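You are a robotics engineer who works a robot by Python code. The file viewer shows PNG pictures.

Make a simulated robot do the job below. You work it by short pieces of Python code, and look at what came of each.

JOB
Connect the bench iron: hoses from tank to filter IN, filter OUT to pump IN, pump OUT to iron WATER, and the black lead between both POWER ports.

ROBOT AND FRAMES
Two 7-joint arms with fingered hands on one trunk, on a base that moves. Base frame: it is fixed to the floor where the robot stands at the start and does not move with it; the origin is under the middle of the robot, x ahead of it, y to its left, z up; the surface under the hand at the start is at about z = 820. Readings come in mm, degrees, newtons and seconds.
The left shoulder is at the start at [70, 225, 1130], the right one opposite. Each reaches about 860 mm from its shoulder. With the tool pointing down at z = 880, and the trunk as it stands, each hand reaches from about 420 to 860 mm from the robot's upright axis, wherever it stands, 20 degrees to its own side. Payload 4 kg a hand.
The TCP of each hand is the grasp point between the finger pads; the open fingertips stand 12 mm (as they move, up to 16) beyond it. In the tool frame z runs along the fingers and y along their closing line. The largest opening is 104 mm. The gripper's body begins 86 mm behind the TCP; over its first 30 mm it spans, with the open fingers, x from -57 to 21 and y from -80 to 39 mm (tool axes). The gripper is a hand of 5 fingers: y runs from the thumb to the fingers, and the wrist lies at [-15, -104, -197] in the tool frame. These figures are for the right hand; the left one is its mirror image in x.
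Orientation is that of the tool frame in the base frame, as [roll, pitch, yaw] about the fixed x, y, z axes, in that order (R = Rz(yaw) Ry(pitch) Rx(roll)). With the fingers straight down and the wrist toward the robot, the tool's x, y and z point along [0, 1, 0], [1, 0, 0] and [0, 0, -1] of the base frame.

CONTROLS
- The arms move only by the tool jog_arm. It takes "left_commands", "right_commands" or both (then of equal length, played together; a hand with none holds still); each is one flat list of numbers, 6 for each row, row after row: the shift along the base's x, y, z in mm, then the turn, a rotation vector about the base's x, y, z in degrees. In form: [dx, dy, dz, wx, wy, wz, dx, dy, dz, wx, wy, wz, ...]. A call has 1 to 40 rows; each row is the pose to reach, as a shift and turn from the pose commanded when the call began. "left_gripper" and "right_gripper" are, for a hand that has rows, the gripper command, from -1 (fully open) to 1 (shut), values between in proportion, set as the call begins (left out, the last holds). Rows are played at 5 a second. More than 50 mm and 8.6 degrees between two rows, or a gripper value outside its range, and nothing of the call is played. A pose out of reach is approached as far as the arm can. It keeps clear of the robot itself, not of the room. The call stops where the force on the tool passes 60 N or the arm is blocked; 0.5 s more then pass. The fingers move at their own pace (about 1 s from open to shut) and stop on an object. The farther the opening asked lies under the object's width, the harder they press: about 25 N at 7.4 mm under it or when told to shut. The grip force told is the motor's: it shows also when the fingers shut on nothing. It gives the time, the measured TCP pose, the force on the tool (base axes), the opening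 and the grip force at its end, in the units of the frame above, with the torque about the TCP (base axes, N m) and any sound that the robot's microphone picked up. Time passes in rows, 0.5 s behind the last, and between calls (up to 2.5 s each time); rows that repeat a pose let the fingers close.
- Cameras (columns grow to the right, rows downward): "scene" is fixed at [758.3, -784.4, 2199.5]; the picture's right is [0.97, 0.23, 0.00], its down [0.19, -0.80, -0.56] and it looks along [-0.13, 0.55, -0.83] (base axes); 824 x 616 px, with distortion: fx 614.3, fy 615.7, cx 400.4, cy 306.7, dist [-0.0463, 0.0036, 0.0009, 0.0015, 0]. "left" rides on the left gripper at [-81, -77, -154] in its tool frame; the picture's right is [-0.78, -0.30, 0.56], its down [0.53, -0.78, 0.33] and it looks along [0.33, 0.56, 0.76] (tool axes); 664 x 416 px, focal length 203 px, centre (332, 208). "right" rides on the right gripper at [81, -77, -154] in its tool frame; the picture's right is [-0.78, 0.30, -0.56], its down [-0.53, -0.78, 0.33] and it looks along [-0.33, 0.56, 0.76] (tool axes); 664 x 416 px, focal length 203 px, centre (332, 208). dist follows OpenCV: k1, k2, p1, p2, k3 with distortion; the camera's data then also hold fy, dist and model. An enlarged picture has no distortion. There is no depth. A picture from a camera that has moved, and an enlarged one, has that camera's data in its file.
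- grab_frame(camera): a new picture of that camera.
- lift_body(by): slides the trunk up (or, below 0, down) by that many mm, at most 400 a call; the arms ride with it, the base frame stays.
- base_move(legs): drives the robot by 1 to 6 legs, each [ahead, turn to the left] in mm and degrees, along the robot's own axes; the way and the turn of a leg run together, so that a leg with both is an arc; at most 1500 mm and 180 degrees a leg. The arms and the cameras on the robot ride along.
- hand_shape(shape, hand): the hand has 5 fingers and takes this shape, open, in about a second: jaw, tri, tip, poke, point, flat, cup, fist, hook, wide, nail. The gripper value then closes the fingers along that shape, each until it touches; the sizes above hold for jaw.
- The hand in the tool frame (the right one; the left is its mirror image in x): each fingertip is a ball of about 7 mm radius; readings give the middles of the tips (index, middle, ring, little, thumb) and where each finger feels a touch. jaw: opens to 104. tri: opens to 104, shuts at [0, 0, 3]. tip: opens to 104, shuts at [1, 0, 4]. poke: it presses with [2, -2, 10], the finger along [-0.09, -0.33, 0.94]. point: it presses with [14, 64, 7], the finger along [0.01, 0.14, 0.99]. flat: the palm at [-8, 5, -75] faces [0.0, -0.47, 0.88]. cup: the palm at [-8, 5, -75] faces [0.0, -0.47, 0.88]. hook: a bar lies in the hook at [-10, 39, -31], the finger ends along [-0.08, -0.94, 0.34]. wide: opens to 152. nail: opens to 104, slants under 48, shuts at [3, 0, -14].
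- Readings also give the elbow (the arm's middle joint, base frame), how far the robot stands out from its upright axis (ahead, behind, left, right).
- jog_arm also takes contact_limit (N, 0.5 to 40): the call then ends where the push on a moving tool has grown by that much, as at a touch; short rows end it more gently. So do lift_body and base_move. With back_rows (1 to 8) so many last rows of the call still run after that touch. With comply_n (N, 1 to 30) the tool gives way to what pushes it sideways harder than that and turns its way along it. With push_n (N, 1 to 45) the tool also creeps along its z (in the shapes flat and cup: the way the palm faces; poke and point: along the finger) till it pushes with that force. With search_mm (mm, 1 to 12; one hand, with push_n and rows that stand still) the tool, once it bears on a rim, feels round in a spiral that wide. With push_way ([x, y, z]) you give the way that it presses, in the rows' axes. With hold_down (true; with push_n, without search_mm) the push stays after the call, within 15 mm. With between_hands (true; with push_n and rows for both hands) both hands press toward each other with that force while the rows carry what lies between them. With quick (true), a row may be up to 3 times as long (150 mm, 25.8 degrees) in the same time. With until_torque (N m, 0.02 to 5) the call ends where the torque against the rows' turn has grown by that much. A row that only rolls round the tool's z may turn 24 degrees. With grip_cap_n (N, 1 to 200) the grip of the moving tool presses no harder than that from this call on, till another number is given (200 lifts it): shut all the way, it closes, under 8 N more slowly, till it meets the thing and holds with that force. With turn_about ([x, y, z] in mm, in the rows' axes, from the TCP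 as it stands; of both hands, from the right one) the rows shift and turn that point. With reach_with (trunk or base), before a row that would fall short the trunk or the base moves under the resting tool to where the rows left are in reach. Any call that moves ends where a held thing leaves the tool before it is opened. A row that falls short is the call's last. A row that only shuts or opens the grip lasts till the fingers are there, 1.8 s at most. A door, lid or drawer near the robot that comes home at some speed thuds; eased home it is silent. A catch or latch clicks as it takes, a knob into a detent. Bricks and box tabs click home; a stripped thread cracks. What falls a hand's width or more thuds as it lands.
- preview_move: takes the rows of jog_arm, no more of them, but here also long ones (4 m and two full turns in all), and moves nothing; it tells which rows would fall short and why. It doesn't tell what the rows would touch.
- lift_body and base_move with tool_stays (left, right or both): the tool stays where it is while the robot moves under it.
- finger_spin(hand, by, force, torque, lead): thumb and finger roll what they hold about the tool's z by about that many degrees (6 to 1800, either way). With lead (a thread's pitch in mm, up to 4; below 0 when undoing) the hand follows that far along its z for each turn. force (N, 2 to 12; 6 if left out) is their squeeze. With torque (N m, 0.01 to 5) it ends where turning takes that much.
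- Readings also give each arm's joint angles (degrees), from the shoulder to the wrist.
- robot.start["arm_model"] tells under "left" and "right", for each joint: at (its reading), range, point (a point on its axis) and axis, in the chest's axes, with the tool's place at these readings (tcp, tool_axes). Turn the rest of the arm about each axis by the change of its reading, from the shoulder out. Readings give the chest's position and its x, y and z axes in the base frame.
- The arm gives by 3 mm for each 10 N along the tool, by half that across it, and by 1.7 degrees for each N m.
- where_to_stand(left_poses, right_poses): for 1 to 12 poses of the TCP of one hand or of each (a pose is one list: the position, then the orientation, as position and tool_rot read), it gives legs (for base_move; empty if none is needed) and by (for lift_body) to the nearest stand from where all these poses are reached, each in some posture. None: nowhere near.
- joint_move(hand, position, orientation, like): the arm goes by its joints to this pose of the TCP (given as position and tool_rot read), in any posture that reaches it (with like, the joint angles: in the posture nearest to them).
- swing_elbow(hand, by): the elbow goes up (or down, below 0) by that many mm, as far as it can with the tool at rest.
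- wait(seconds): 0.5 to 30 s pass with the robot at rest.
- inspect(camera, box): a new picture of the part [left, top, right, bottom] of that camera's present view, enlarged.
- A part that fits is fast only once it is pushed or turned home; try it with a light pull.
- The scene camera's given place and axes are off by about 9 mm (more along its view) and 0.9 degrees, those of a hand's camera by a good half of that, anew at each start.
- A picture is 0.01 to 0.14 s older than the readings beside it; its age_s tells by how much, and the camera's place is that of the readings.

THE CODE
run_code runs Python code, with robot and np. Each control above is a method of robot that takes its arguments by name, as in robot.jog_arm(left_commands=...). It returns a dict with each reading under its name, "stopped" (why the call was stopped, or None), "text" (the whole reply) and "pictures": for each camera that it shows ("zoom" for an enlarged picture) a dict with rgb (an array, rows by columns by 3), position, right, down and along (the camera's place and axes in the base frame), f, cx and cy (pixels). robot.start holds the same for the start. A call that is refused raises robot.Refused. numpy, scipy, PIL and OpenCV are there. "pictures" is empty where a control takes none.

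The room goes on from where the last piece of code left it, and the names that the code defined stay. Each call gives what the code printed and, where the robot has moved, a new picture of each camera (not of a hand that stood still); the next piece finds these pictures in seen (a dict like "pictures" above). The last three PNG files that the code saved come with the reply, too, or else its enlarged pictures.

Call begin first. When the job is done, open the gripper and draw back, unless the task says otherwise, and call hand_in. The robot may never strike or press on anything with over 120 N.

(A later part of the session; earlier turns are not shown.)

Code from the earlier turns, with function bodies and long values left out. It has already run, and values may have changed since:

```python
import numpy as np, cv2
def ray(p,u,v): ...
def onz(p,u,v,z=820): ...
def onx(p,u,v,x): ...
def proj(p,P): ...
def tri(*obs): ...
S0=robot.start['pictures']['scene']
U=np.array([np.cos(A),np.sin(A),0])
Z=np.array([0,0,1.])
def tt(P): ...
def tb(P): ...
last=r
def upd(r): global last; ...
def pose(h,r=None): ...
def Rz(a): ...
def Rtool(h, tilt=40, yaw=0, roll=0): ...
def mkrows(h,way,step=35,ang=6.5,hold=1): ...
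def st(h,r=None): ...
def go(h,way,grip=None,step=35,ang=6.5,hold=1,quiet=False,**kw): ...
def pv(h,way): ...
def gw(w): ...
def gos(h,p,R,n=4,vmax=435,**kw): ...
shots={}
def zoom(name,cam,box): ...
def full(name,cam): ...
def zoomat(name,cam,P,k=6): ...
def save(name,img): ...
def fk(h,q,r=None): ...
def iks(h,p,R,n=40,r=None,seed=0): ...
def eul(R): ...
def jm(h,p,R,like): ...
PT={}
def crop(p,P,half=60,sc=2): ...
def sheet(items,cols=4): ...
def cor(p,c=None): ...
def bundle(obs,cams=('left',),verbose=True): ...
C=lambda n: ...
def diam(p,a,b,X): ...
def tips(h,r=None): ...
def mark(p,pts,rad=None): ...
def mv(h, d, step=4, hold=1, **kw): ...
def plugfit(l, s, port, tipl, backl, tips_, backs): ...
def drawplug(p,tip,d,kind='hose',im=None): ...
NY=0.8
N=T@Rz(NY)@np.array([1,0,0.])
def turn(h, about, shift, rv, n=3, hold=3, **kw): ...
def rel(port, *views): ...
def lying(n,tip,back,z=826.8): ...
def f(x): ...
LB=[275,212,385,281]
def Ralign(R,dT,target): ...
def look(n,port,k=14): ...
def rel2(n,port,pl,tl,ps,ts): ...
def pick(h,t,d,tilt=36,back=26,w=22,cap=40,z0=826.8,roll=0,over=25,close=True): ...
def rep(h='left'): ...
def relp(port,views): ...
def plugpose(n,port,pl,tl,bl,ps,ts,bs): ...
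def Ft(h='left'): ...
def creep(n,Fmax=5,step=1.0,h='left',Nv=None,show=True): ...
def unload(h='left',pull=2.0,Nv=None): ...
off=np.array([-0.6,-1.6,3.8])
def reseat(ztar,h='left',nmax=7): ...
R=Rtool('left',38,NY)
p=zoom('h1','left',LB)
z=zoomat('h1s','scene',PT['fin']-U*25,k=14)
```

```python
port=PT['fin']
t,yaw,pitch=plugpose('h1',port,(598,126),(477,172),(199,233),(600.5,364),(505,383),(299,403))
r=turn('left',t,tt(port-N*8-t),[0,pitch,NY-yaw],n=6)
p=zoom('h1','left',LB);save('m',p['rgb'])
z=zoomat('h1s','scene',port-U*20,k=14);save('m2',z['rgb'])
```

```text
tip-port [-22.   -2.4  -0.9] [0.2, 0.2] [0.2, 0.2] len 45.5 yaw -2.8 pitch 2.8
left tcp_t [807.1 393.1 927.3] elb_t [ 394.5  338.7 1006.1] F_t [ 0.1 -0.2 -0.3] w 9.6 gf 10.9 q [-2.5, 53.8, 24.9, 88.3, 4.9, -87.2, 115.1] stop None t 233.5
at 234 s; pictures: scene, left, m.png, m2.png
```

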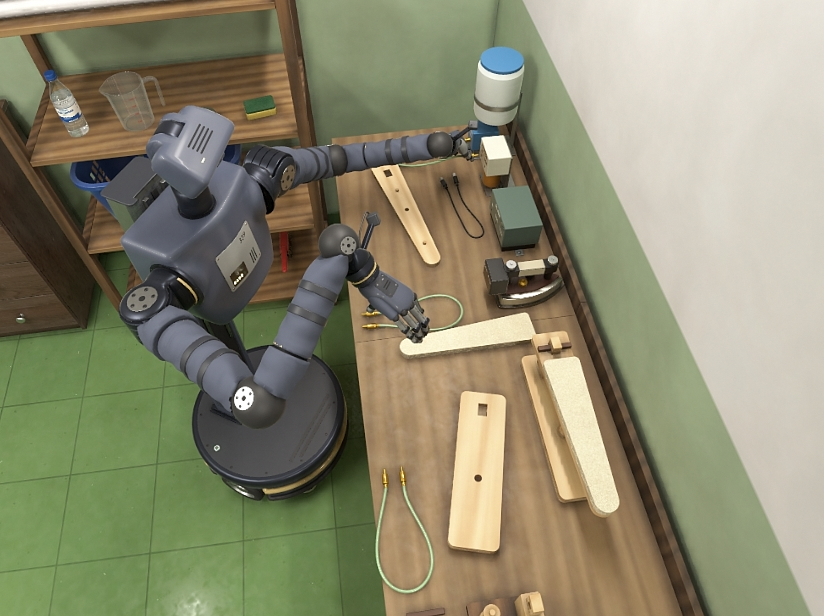

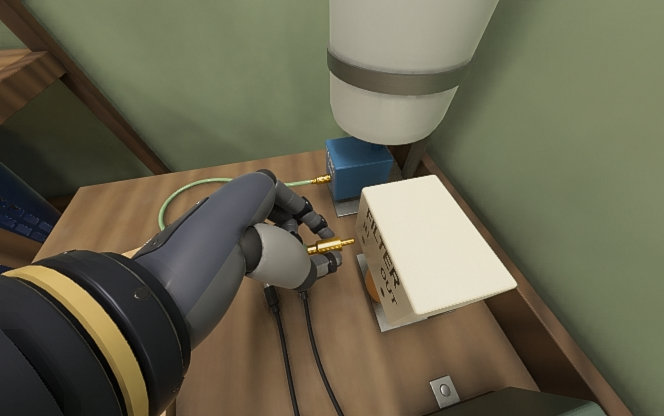

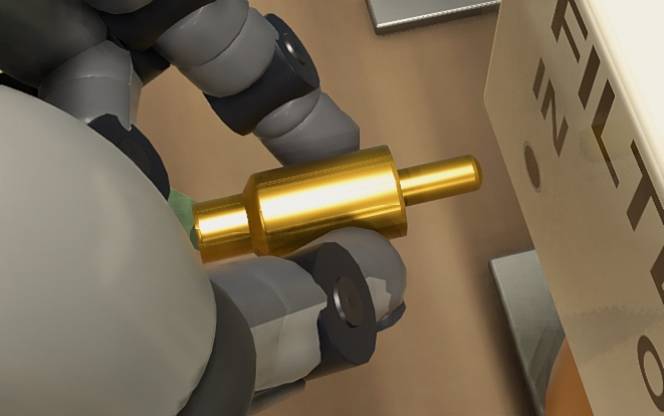

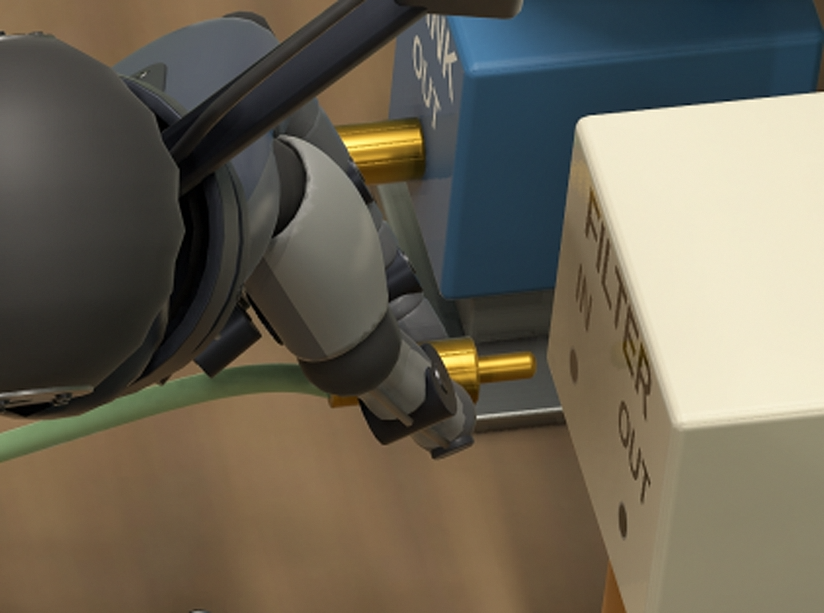

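```python
t,yaw,pitch=plugpose('h1',port,(532,166.5),(477,172),(199,233),(573.5,364),(534,364.5),(329,387))
d=tt(t-port)
r=mv('left',[-d[0]-1.8,-d[1],-d[2]],step=1.5,hold=3)
look('h2',port)
```

```text
tip-port [-8.8  0.9  0. ] [0.2, 0.2] [0.0, 0.0] len 45.7 yaw 0.6 pitch 0.8
left tcp_t [815.8 392.3 926.9] elb_t [ 402.5  342.3 1009.4] F_t [-0.1  0.4 -0.1] w 9.7 gf 11.5 q [-0.3, 54.2, 23.2, 86.3, 4.8, -86.6, 115.0] stop None t 235.2
at 235 s; pictures: scene, left, m.png, m2.png
```

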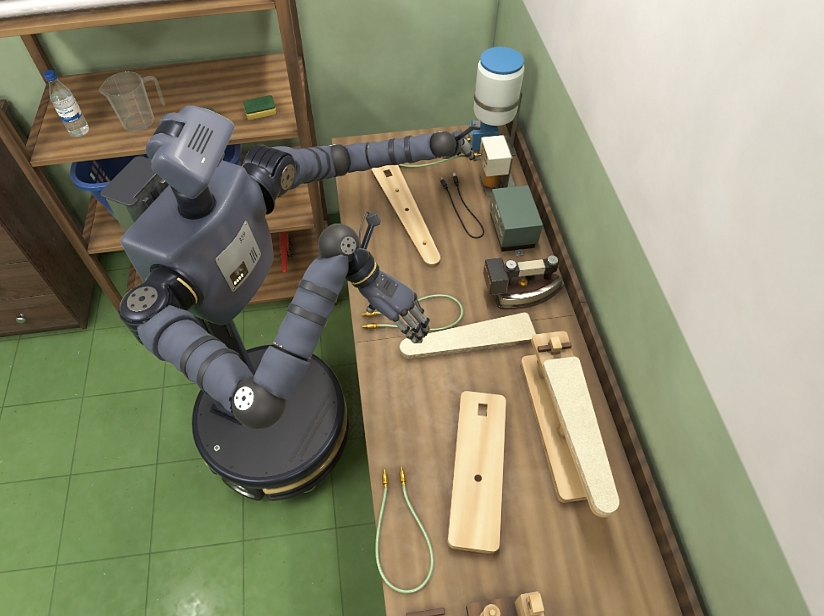

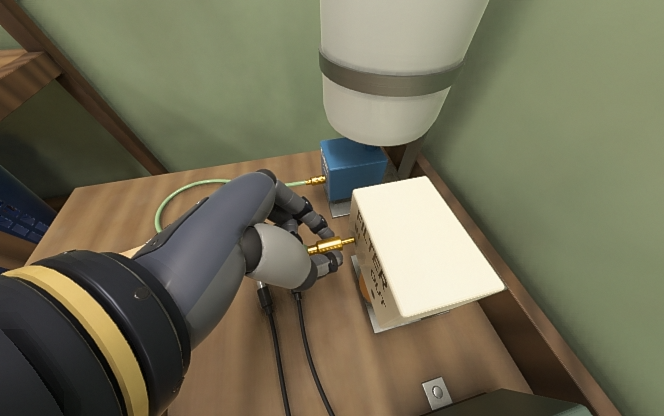

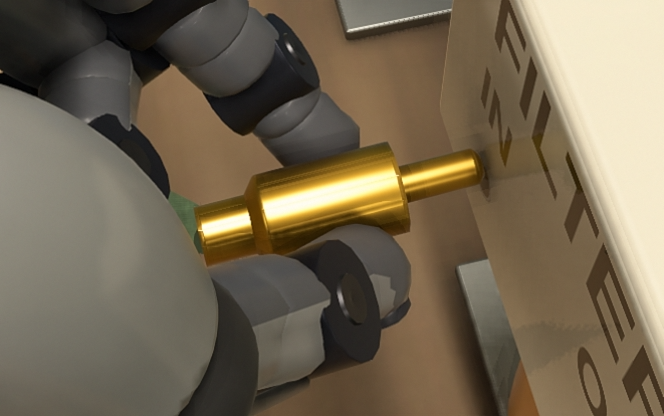

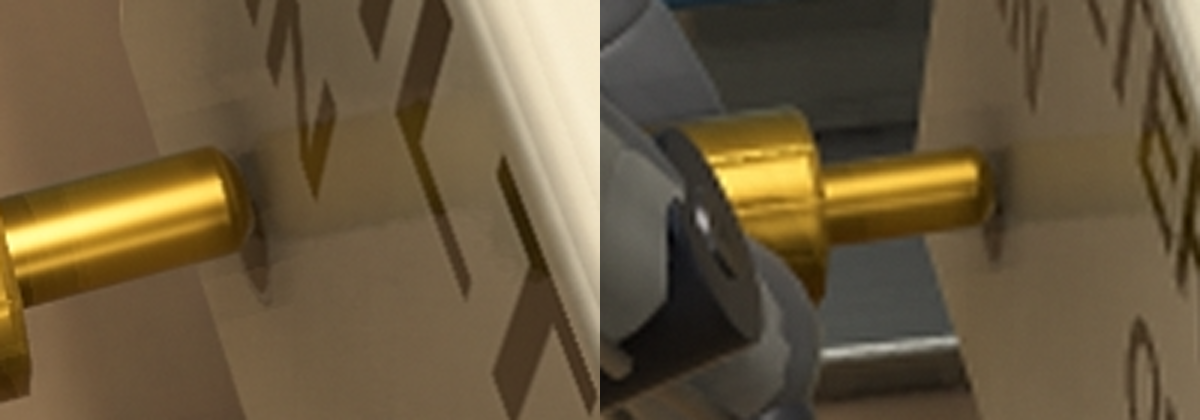

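```python
d=rel2('h2',port,(247,228),(240,198),(993,215),(992,185))
t=port+tb(d)
r=turn('left',t,[-1.0,-d[1],-d[2]],[0,1.5,-1],n=3);rep()
look('h3',port)
```

```text
tip-port [-0.3  0.8  2.1] [0.1, 0.1]
left tcp_t [815.  391.8 925.5] elb_t [ 402.9  337.9 1009.9] F_t [ 0.2  0.2 -0.3] w 9.7 gf 11.3 q [0.0, 54.6, 22.9, 86.0, 5.8, -87.3, 113.5] stop None t 236.5
   tips [-0.9, 10.4, 3.5] [-1.9, -14.2, 2.9] touch [(0, [-0.5, 6.4, 4.1]), (4, [-1.7, -8.5, 3.7])] z [np.float64(923.1), np.float64(924.1)]
at 237 s; pictures: scene, m.png, m2.png
```

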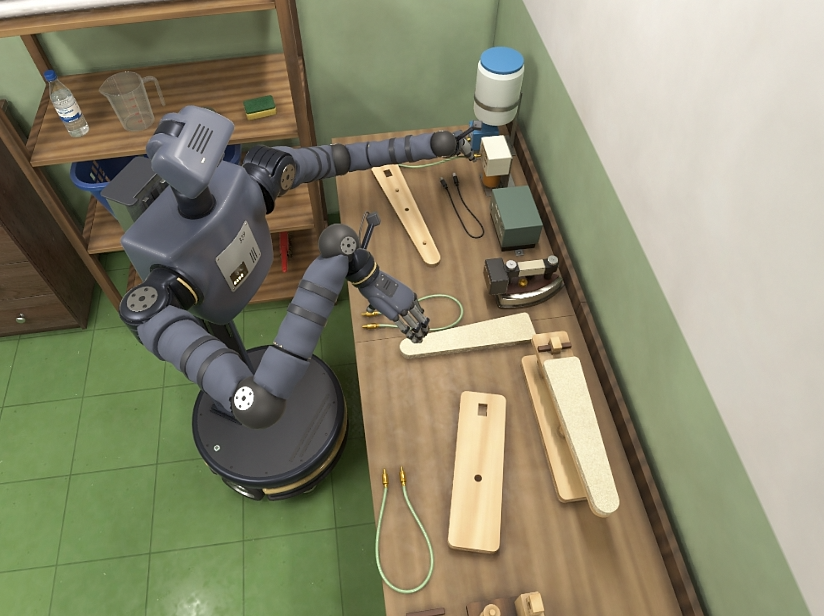

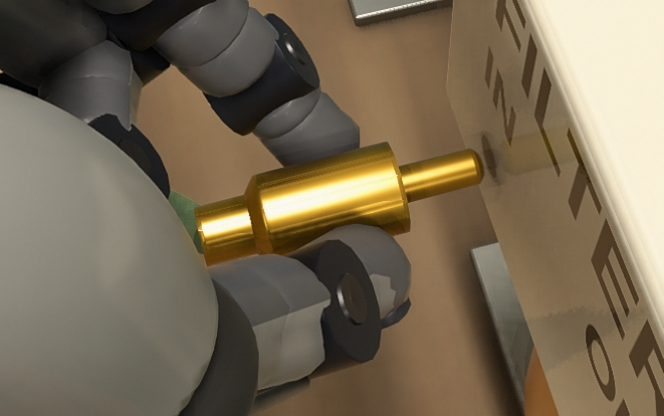

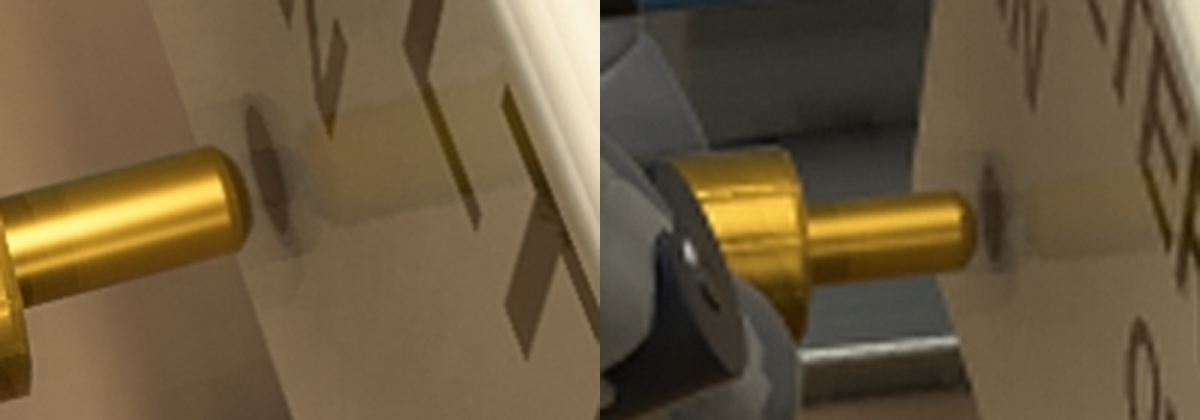

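```python
d=rel2('h3',port,(269,170),(240,198),(991,213),(975,230))
r=mv('left',[0.3,-d[1]*.8,-d[2]*.8],step=0.5,hold=3)
look('h4',port)
```

```text
tip-port [-1.6 -1.  -0.6] [0.3, 0.3]
left tcp_t [815.  392.7 927.4] elb_t [ 405.   337.7 1006. ] F_t [-0.4 -0.2 -0.4] w 9.7 gf 11.0 q [0.2, 54.7, 22.9, 85.7, 5.9, -87.2, 113.4] stop None t 237.6
at 238 s; pictures: scene, m.png, m2.png
```

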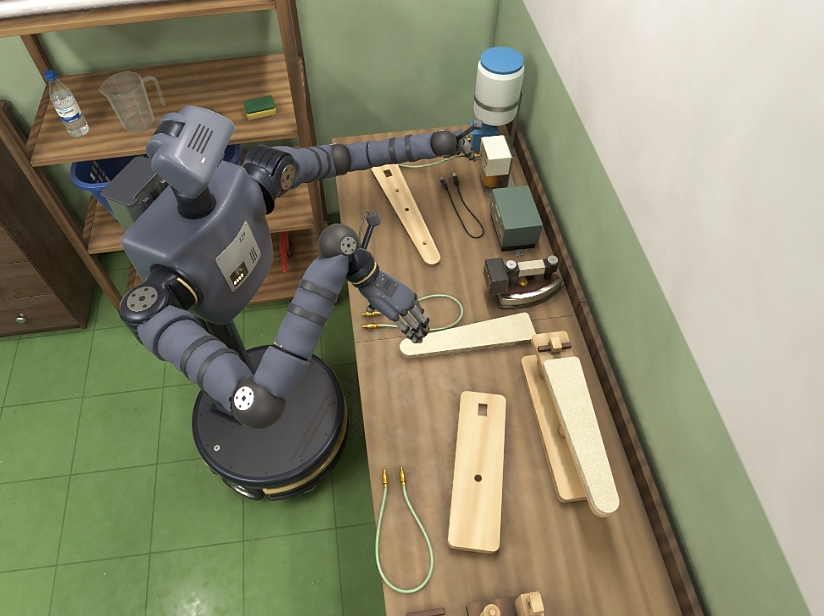

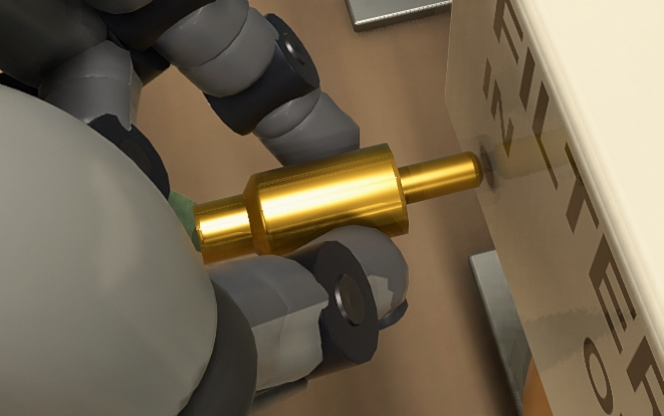

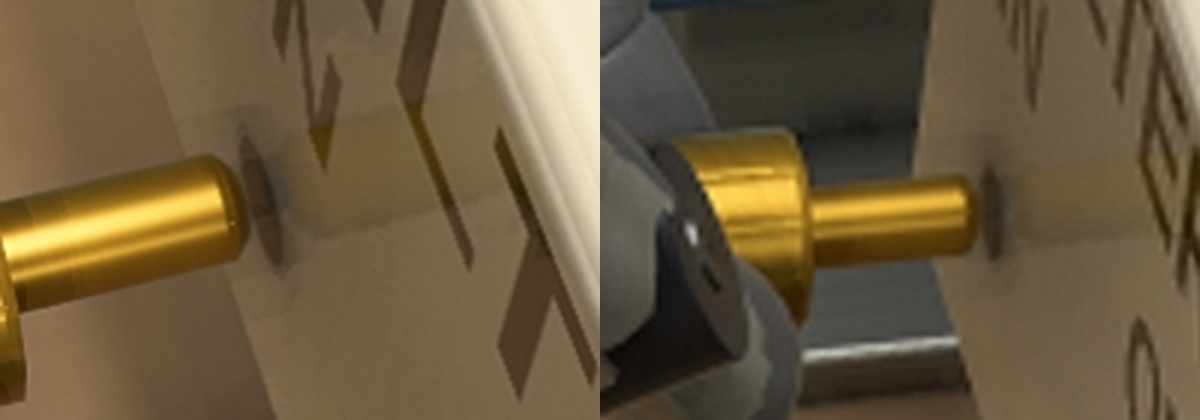

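```python
def heard(r): return [l for l in r['text'].splitlines() if 'heard' in l]
def push(n,Fmax=15,step=1.0,h='left',Nv=None,early=3.5,ne=4):
    ims=[];Nv=N if Nv is None else Nv;p0=pose(h)[0];w0=last[h+'_gripper_width'];snap=False;n_=tt(Nv);corr=np.zeros(3);after=0
    for i in range(n):
        r=mv(h,n_*step+corr,step=0.6,hold=2,quiet=True);F=Ft(h);Fa=F@n_;Fl=F-Fa*n_
        corr=np.where(np.abs(Fl)>1.0,np.clip(Fl*0.2,-.5,.5),0)
        snd=heard(r);snap|=bool(snd)
        print(i,tt(pose(h)[0]-p0),'F',F,'w',r[h+'_gripper_width'],'gf',r[h+'_finger_force'],r['stopped'] or '',snd or '')
        ims.append((zoom('tmp',h,LB)['rgb'][70:320,180:560],'%d F%.1f'%(i,Fa)))
        if snap:
            after+=1
            if Fa<-11 and after>1 or after>4: break
        if r['stopped'] or Fa<-Fmax or (i<ne and Fa<-early) or np.linalg.norm(Fl)>4.5 or abs(r[h+'_gripper_width']-w0)>3.5: break
    k=np.unique(np.linspace(0,len(ims)-1,6).round().astype(int));save('m0',sheet([ims[j] for j in k],3));return snap
snap=push(28);print(snap)
z=zoomat('tmp','scene',port-U*20,k=14);save('m2',z['rgb'])
```

```text
0 [ 2.1  0.2 -0.1] F [-0.2  0.3 -0.4] w 9.7 gf 11.5  
1 [ 3.1 -0.   0.4] F [ 0.  -0.1 -0.4] w 9.7 gf 12.1  
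2 [ 3.2 -0.2  0.2] F [-0.3 -0.2 -0.4] w 9.7 gf 11.1  
3 [ 4.  -0.3  1.1] F [-0.4  0.  -0.1] w 9.7 gf 11.2  
4 [ 4.9 -0.3  0. ] F [-0.9  0.1 -0.1] w 9.7 gf 11.4  
5 [ 4.6 -0.1  0.2] F [-1.9  0.1 -0.3] w 11.4 gf 10.6  
6 [ 7.9 -0.2  0.4] F [-2.2  0.3 -0.7] w 9.4 gf 11.4  
7 [ 8.8  0.2 -0.7] F [-2.5 -0.9  0.2] w 8.5 gf 24.4  
8 [ 8.1 -1.   1. ] F [-1.6 -2.   0.2] w 7.4 gf 24.8  
9 [ 9.2 -1.5  0.6] F [-3.  -1.7 -0.4] w 7.4 gf 25.1  
10 [10.8 -1.6 -0.4] F [-3.2 -1.1  0.2] w 7.3 gf 24.6  
11 [10.9 -1.4 -0.4] F [-2.9 -0.6  0.3] w 7.4 gf 24.5  
12 [10.6 -0.7 -0.2] F [-4.9 -0.3 -0. ] w 7.4 gf 24.8  
13 [10.6 -0.7 -0.2] F [-5.1 -0.2 -0. ] w 7.4 gf 24.7  
14 [11.2 -0.4 -0.3] F [-6.2 -0.7  0.1] w 7.4 gf 24.7  
15 [11.8 -0.4 -0.1] F [-7.5  0.2 -0.2] w 7.4 gf 25.0  
16 [14.3 -0.7 -0.7] F [-8.6 -0.1  0.2] w 7.5 gf 24.9  
17 [14.7 -0.6 -0.6] F [-9.7 -0.5 -0.3] w 7.7 gf 24.6  
18 [13.7 -0.5  0.2] F [-11.4  -0.4  -0.5] w 7.6 gf 25.2  
19 [18.2 -1.   1. ] F [-9.9 -0.9 -0.8] w 7.6 gf 25.1  
20 [17.2  0.1 -0.2] F [-9.4  0.1 -0.9] w 7.6 gf 25.2  ['heard: snap']
21 [18.5 -1.4 -0.7] F [-10.6  -1.1  -0.7] w 7.6 gf 25.0  
22 [18.6 -1.5 -0.9] F [-10.5   0.2   0.2] w 7.6 gf 25.0  
23 [18.9 -1.4 -0.8] F [-12.3  -0.5  -0.5] w 7.6 gf 24.5  
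True
at 261 s; pictures: scene, left, m0.png, m2.png
```

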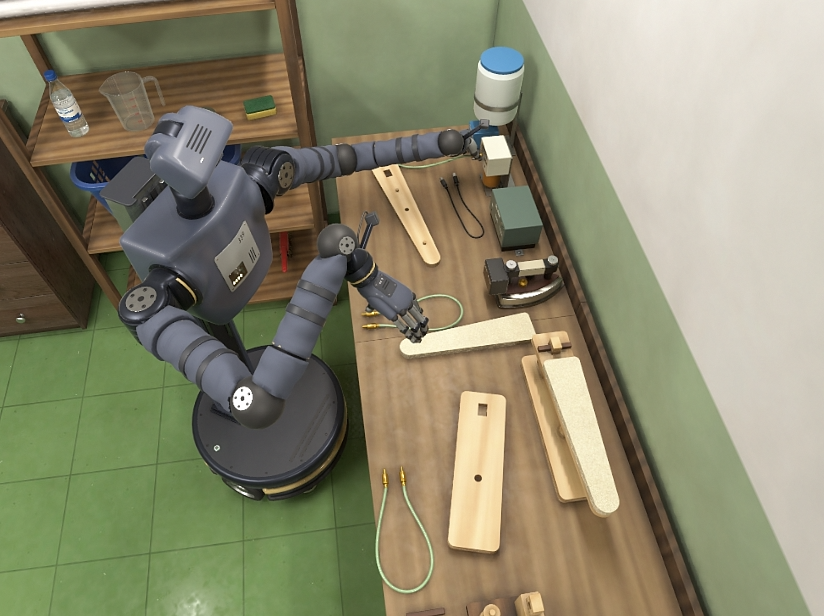

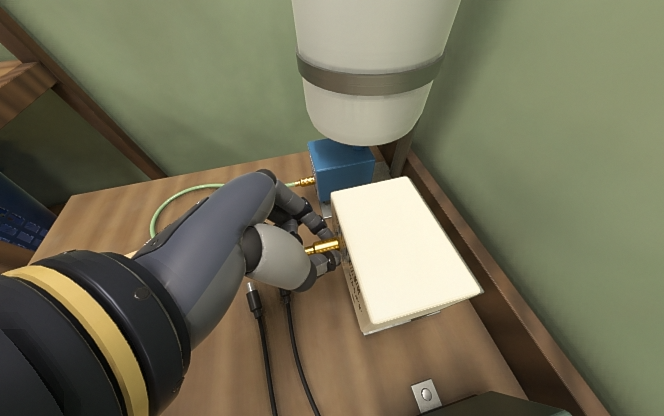

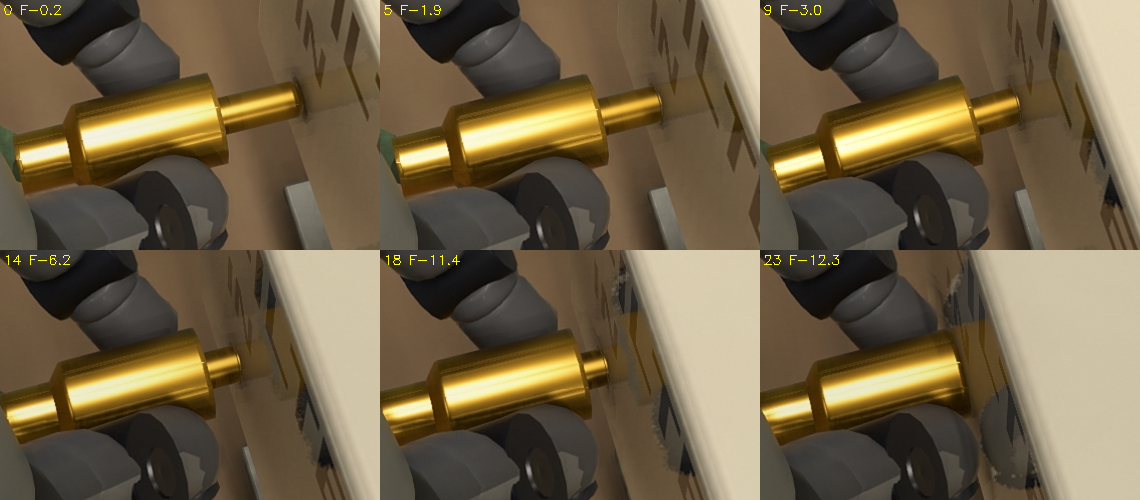

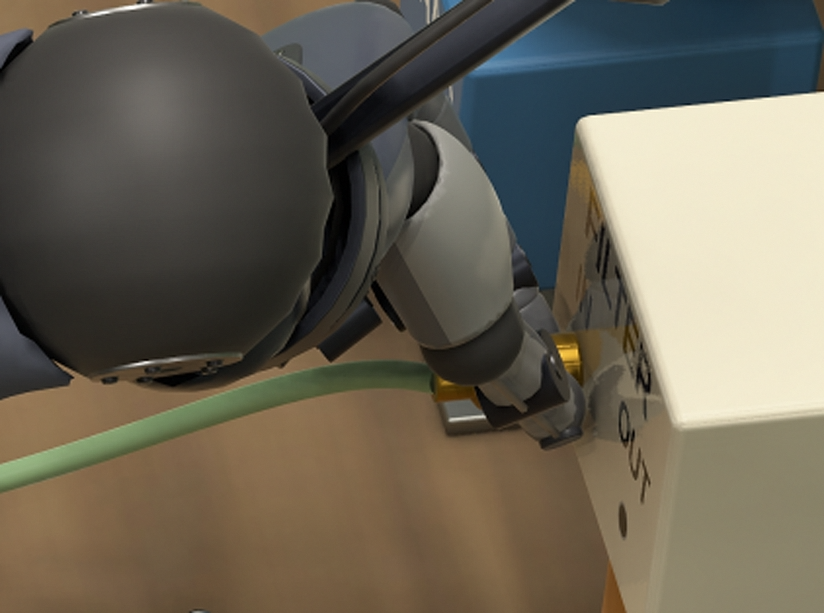

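```python
def release(h='left',Nv=None,w=26):
    Nv=N if Nv is None else Nv
    unload(h,2.5,Nv)
    p=zoom('tmp',h,LB);save('m',p['rgb'])
    r=mv(h,tt(Nv)*1.0,hold=1,quiet=True)
    r=mv(h,[0,0,0],grip=gw(w),hold=5,quiet=True)
    r=mv(h,tt(-Nv*20+Z*40),step=10)
release()
r=mv('left',[-40,-20,30],step=20)
r=go('left',[(tb([750,260,960]),Rtool('left',45))],hold=2)
z=zoomat('tmp','scene',tb([680,330,850]),k=3);save('m2',z['rgb'])
```

```text
[-0.4  0.1 -0.2] [-9.3 -0.5 -1.6] 
[-1.2  1.7 -0.8] [-4.6  1.2 -0.6] 
[-2.1  1.6  0.3] [-0.2 -0.2 -0.6] 
[-2.6  1.2  0.1] [ 3.  -0.4  0.1] 
left tcp_t [811.4 390.6 966.8] elb_t [ 407.   341.9 1019.9] F_t [-0.1  0.3  0. ] w 23.5 gf 0.0 q [1.1, 57.0, 25.1, 88.8, 7.7, -92.0, 110.9] stop None t 270.2
left tcp_t [771.2 371.1 998. ] elb_t [ 393.6  353.5 1018. ] F_t [0.1 0.5 0.8] w 23.5 gf 0.1 q [-5.0, 56.3, 32.2, 101.3, 8.7, -101.3, 110.3] stop None t 271.2
left tcp_t [752.7 260.9 958.4] elb_t [371.5 324.2 968.9] F_t [ 0.3 -0.3 -0.1] w 23.5 gf 0.1 q [-5.8, 46.6, 18.3, 115.6, -4.7, -100.2, 125.9] stop None t 272.6
at 273 s; pictures: scene, left, m.png, m2.png
```

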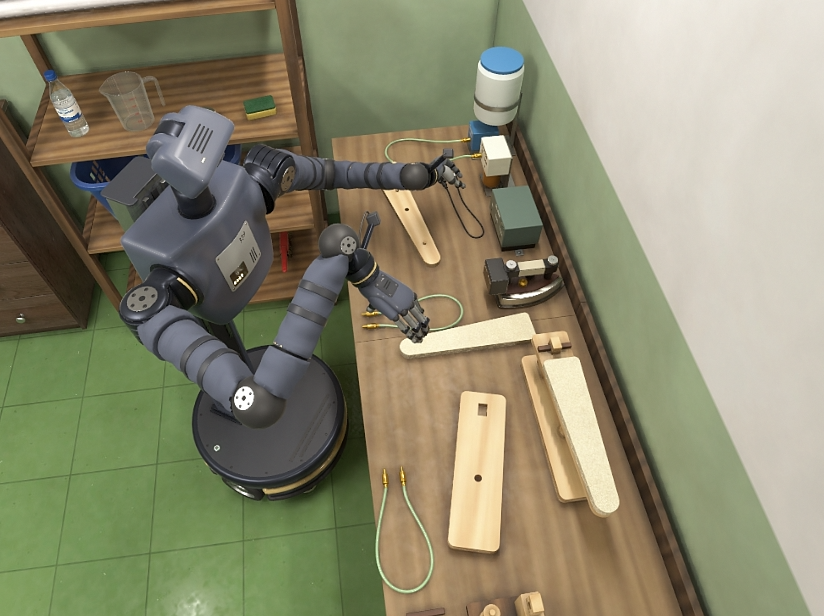

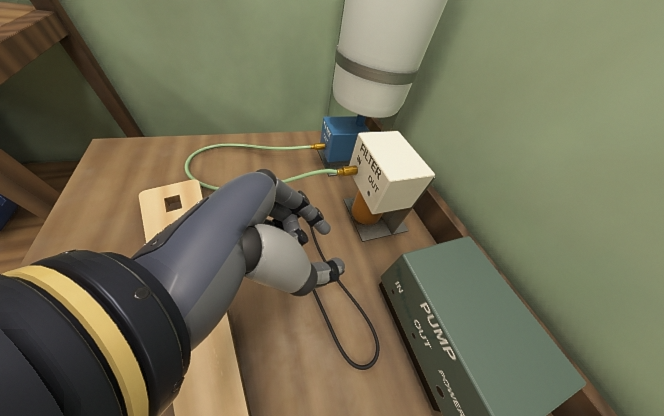

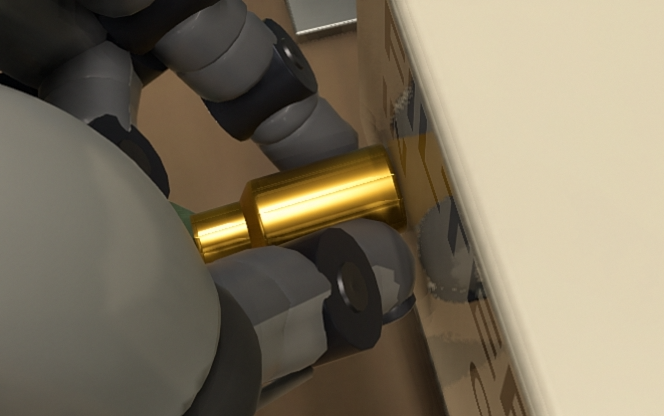

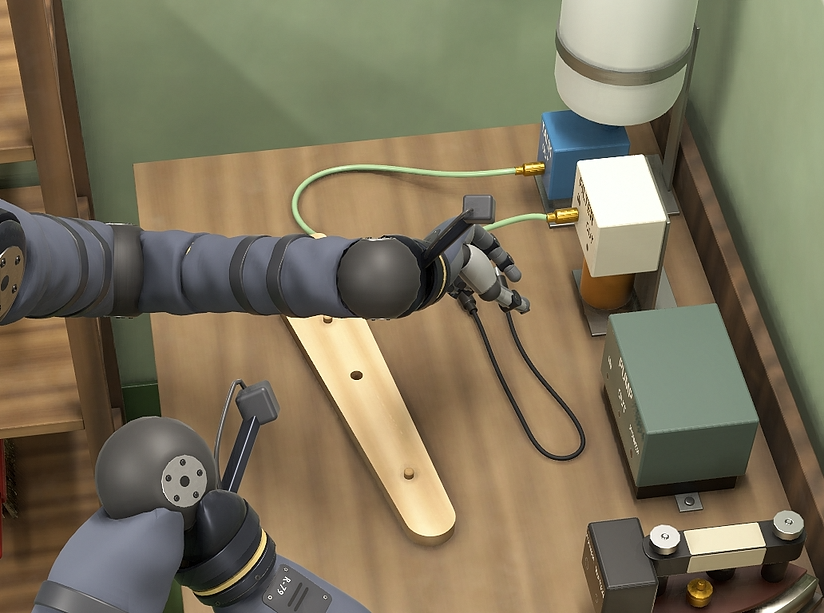

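```python
full('k0','left')
r=go('left',[(tb([740,210,930]),Rtool('left',50,-15))],hold=3)
full('k1','left');save('m',shots['k1']['rgb'])
st('right')
z=zoomat('ks','scene',tb([820,90,880]),k=5);save('m2',z['rgb'])
p=zoom('k1z','left',[330,220,550,358]);save('m3',p['rgb'])
```

```text
left tcp_t [737.6 210.6 930. ] elb_t [319.6 335.  956.6] F_t [-0.1 -0.1 -0. ] w 23.5 gf 0.0 q [-16.8, 42.4, 19.1, 122.1, -6.3, -83.6, 127.1] stop None t 273.9
right tcp_t [ 498.2 -331.4 1171.3] elb_t [ 232.7 -511.4 1230.3] F_t [-0.1  0.2  0.4] w 103.6 gf 0.1 q [95.6, 19.0, -64.1, 103.1, -117.0, 109.1, -107.4] stop None t 273.9
at 274 s; pictures: scene, left, m.png, m2.png, m3.png
```

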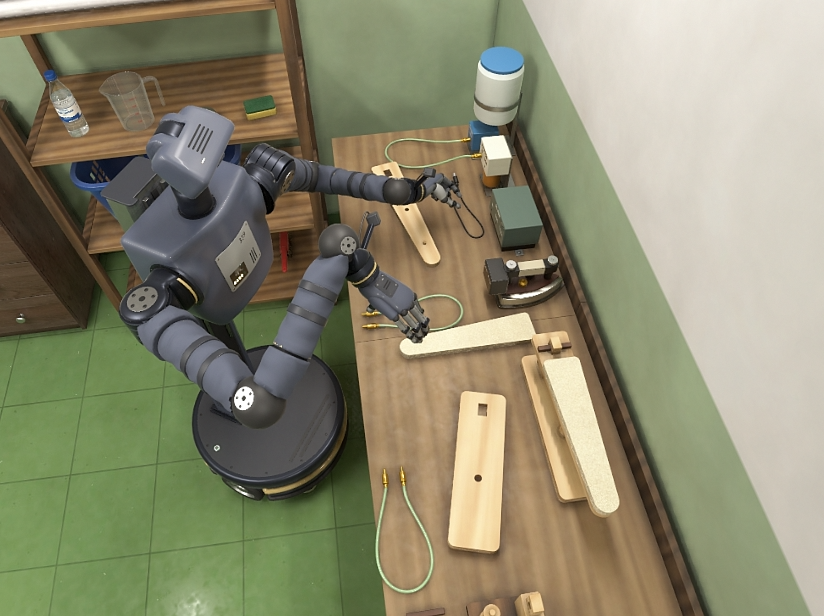

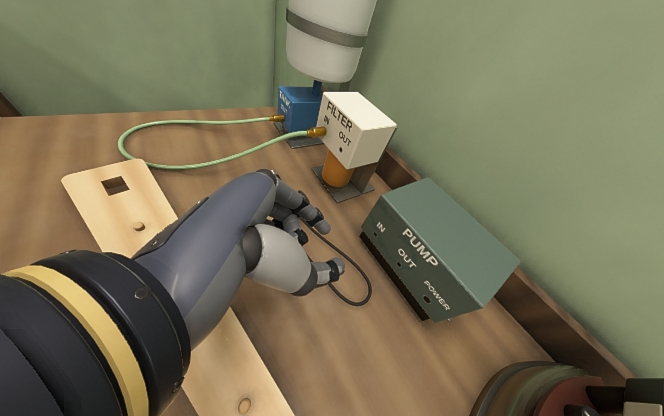

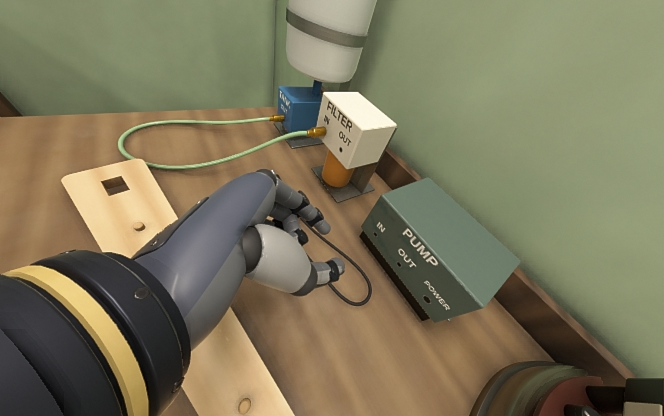

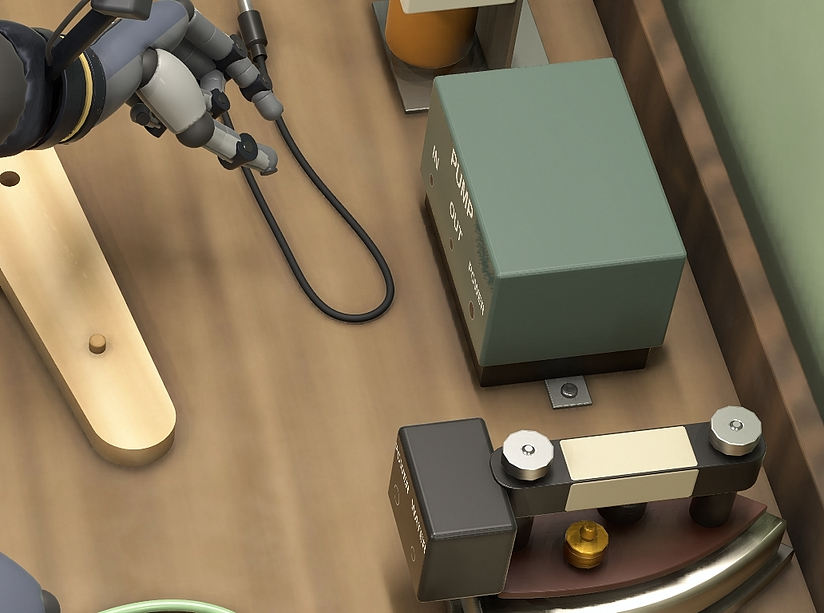

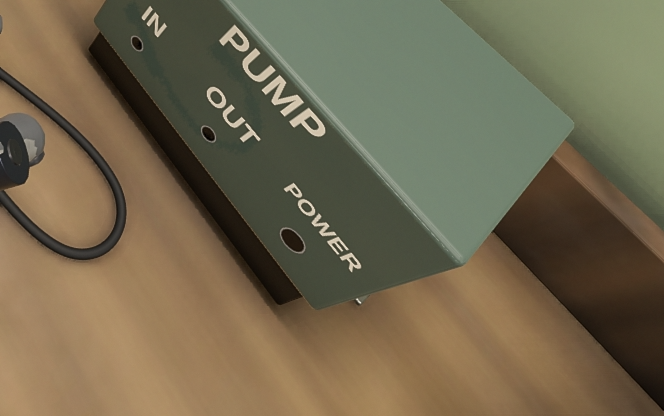

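```python
for k,l,s_ in [('pin',(137.5,44),(431.5,180)),('pout',(208.5,134),(450.5,244)),('ppow',(292,240),(472,310))]:
    PT[k],e=tri((C('k1z'),*l),(C('ks'),*s_));print(k,tt(PT[k]),e)
print('pump top FR',tt(tri((C('k1z'),463,264),(C('ks'),498,274))[0]),'FL',tt(tri((C('k1'),384,194),(C('ks'),435,79))[0]),'bottom FR',tt(tri((C('k1z'),315,309),(C('ks'),479,365))[0]))
S=cor(dict(S0,cam='scene'));
pg,e=tri((C('k1'),244,405),(C('ks'),97,340));print('peg2',tt(pg),e)
print('peg1',tt(onz(C('k1'),138.5,225,pg[2])))
for n,uv in dict(bTL=(372,167),bTR=(396,162),bEnd=(433,264),bR=(440,256),bL=(424,259)).items(): print(n,tt(onz(S,*uv,838)))
for n,uv in dict(padtip=(400,347),padN1=(407,339),padN2=(527,313),padS1=(408,355),padS2=(535,334),longTL=(462,391),longTR=(506,394),longBL=(448,546),longBR=(498,551),standTL=(523,357)).items(): print(n,tt(onz(S,*uv,842)))
for n,uv in dict(C=(362,314),D=(363,326),loop=(463,311),n=(440,294),s=(430,331),E=(385,467),F=(402,466),l3=(405,592),w=(377,545),e=(433,560),edge1=(356,342),edge2=(385,612),edge0=(333,138)).items(): print(n,tt(onz(S,*uv,824)))
# rough iron from start pictures
R0=dict(robot.start['pictures']['left'],cam='left')
print('iron',[tt(tri((cor(R0),*a),(C('ks'),*b))[0]) for a,b in [((394.5,146.5),(396,495)),((405,134),(412.5,553))]])
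```

```text
pin [845.8 219.2 865.1] [0.1, 0.1]
pout [846.1 167.4 865.5] [0.1, 0.1]
ppow [847.4 115.7 865.3] [0.1, 0.1]
pump top FR [848.2  89.2 925.1] FL [846.3 243.6 926.3] bottom FR [848.1  89.  848.1]
peg2 [633.  141.6 841.8] [0.2, 0.2]
peg1 [580.8 363.  841.8]
bTL [514.1 478.2 838. ]
bTR [593.2 491.  838. ]
bEnd [645.6  60.7 838. ]
bR [670.   86.9 838. ]
bL [623.1  82.  838. ]
padtip [ 518.2 -199.7  842. ]
padN1 [ 539.3 -178.2  842. ]
padN2 [ 867.4 -139.5  842. ]
padS1 [ 535.5 -225.9  842. ]
padS2 [ 872.1 -206.6  842. ]
longTL [ 653.2 -343.8  842. ]
longTR [ 758.5 -365.9  842. ]
longBL [ 557.  -700.6  842. ]
longBR [ 660.3 -724.6  842. ]
standTL [ 824.6 -269.7  842. ]
C [430.8 -73.2 824. ]
D [ 429.9 -111.9  824. ]
loop [702.9 -99.1 824. ]
n [650.5 -35.1 824. ]
s [ 604.5 -150.6  824. ]
E [ 444.2 -504.1  824. ]
F [ 483.5 -506.7  824. ]
l3 [ 454.6 -776.3  824. ]
w [ 407.1 -675.   824. ]
e [ 522.2 -720.9  824. ]
edge1 [ 407.1 -159.   824. ]
edge2 [ 409. -809.  824.]
edge0 [398.4 652.6 824. ]
iron [array([770.2, -34.8, 900.6]), array([770.6, -74.3, 900.2])]
at 274 s; pictures: none, as the robot has not moved
```

```python
for uv in [(355,318),(389,285),(305,285),(350,220),(278,230)]: print(tt(onz(C('ks'),*uv,821.5)))
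def Gp(P,R,h='left'): return tb(P)-R@np.array([-0.5 if h=='left' else .5,-0.5,3.6])
Ra=Rtool('left',30,-10);Rb=Rtool('left',25,-45);Rc=Rtool('left',15,-90)
way=[(Gp([798,172,870],Ra),Ra),(Gp([798,172,830],Ra),Ra),(Gp([770,90,830],Ra),Ra),(Gp([720,25,830],Rb),Rb),(Gp([650,10,830],Rc),Rc),(Gp([475,10,830],Rc),Rc)]
q=pv('left',way)
r=go('left',way[:1],grip=gw(3),hold=4)
r=go('left',[(Gp([798,172,838],Ra),Ra)],step=10,hold=2)
p=zoomat('tmp','left',pose('left')[0],k=3);save('m',p['rgb'])
z=zoomat('tmp','scene',tb([790,170,830]),k=8);save('m2',z['rgb'])
```

```text
[791.  155.5 821.5]
[816.4 178.5 821.5]
[766.5 185.1 821.5]
[803.5 233.3 821.5]
[758.5 231.  821.5]
left hand would fall short: row 28 (row 28: joint 4 at its end (1 is at the shoulder); short by 34.0 mm and 0.0 degrees; the last pose is in reach with the trunk moved by 50.0 mm; with reach_with the robot looks for a place from which the rows are in reach)
left fingertips at the last pose, as now bent (base frame): [[458.0, 188.0, 830.0], [428.0, 199.0, 877.0], [419.0, 215.0, 880.0], [413.0, 226.0, 884.0], [420.0, 174.0, 831.0]]
left tcp_t [797.  173.5 872.9] elb_t [424.7 262.6 961.4] F_t [-0.1 -0.1 -0.2] w 4.6 gf 0.0 q [13.4, 42.5, -2.4, 97.2, -2.5, -98.4, 117.7] stop None t 275.6
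left tcp_t [795.4 170.3 841. ] elb_t [417.3 261.9 952.1] F_t [0.2 0.1 0.3] w 4.6 gf 0.1 q [11.2, 41.3, -3.8, 94.8, -3.9, -93.9, 120.5] stop None t 277.0
at 277 s; pictures: scene, left, m.png, m2.png
```

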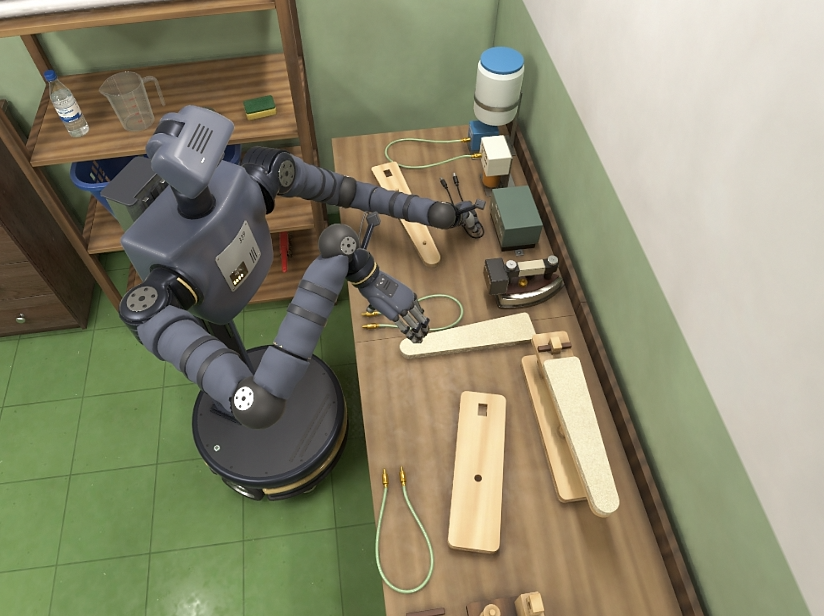

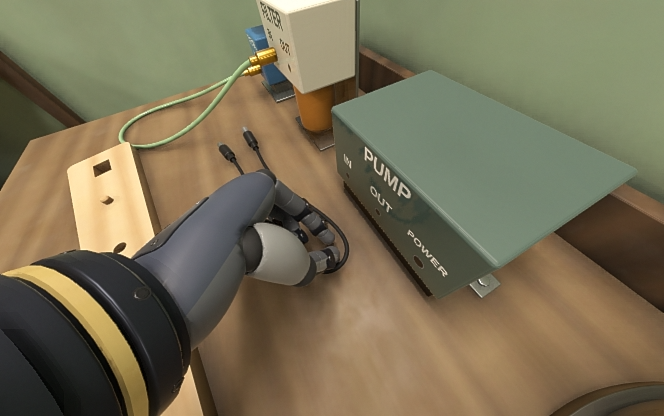

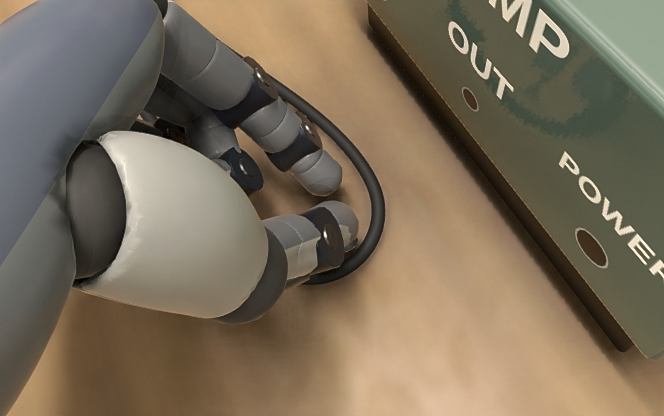

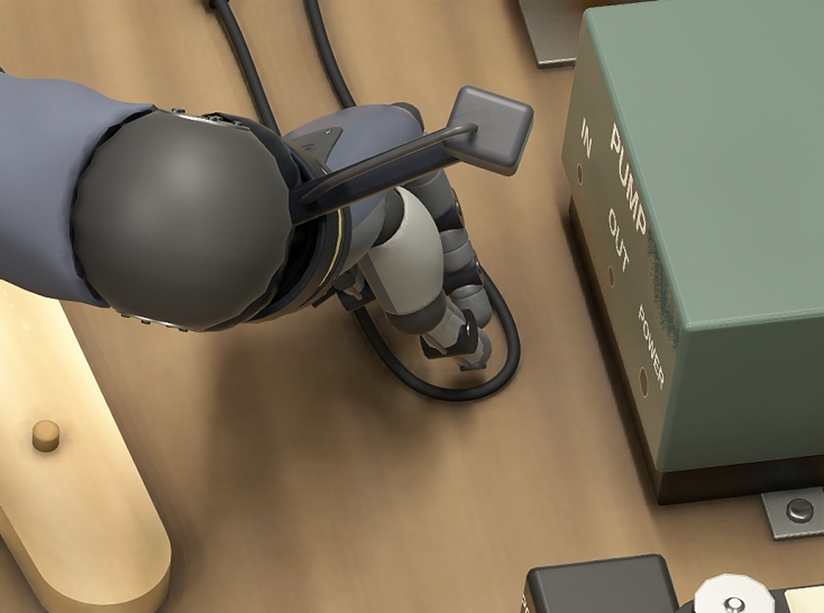

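```python
r=mv('left',[-5,10,0],step=5,hold=1)
r=upd(robot.lift_body(by=60,tool_stays='left'));st('left')
r=mv('left',[0,0,-14],step=1.2,contact_limit=1.5,hold=1);rep()
zc=np.mean(tips('left'),0)[2];print(zc)
r=go('left',[(Gp([765,95,zc],Ra),Ra)],step=6,hold=1,push_n=1.2,push_way=[0,0,-1]);rep()
z=zoomat('tmp','scene',tb([740,190,830]),k=3.5);save('m2',z['rgb'])
```

```text
left tcp_t [789.6 181.4 841.7] elb_t [408.2 271.6 956.4] F_t [ 0.2 -0.1  0.1] w 4.6 gf 0.0 q [8.9, 42.1, -2.1, 96.3, -3.2, -93.6, 120.5] stop None t 278.0
left tcp_t [790.  181.2 841.7] elb_t [ 400.8  263.5 1000.9] F_t [-0.6 -0.1  1. ] w 4.6 gf 0.1 q [7.5, 39.4, -4.9, 89.3, -6.1, -86.1, 124.7] stop None t 279.7
left tcp_t [790.2 181.2 832.4] elb_t [394.6 261.7 996.1] F_t [-0.8 -0.   1.5] w 2.1 gf 0.1 q [7.4, 38.8, -5.1, 88.1, -6.7, -84.9, 125.1] stop stopped in row 11 (left hand): the force on the tool changed by as much as was asked; the commanded pose now lies on the row's line, as far along as the tool got t 282.3
   tips [-1.0, 9.6, 3.7] [0.8, -8.9, 3.6] touch [(4, [5.9, -10.1, 11.6])] z [np.float64(829.7), np.float64(828.8)]
829.2939771405559
left tcp_t [762.5  94.9 832.7] elb_t [393.6 211.6 971.6] F_t [-0.2  0.2  1.3] w 3.2 gf 0.1 q [12.0, 30.1, -11.3, 91.4, -14.6, -93.9, 127.4] stop None t 285.8
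   tips [-1.0, 9.6, 3.7] [-0.4, -10.1, 2.8] touch [(4, [5.8, -11.8, 10.7])] z [np.float64(830.0), np.float64(830.5)]
at 286 s; pictures: scene, right, left, m2.png
```

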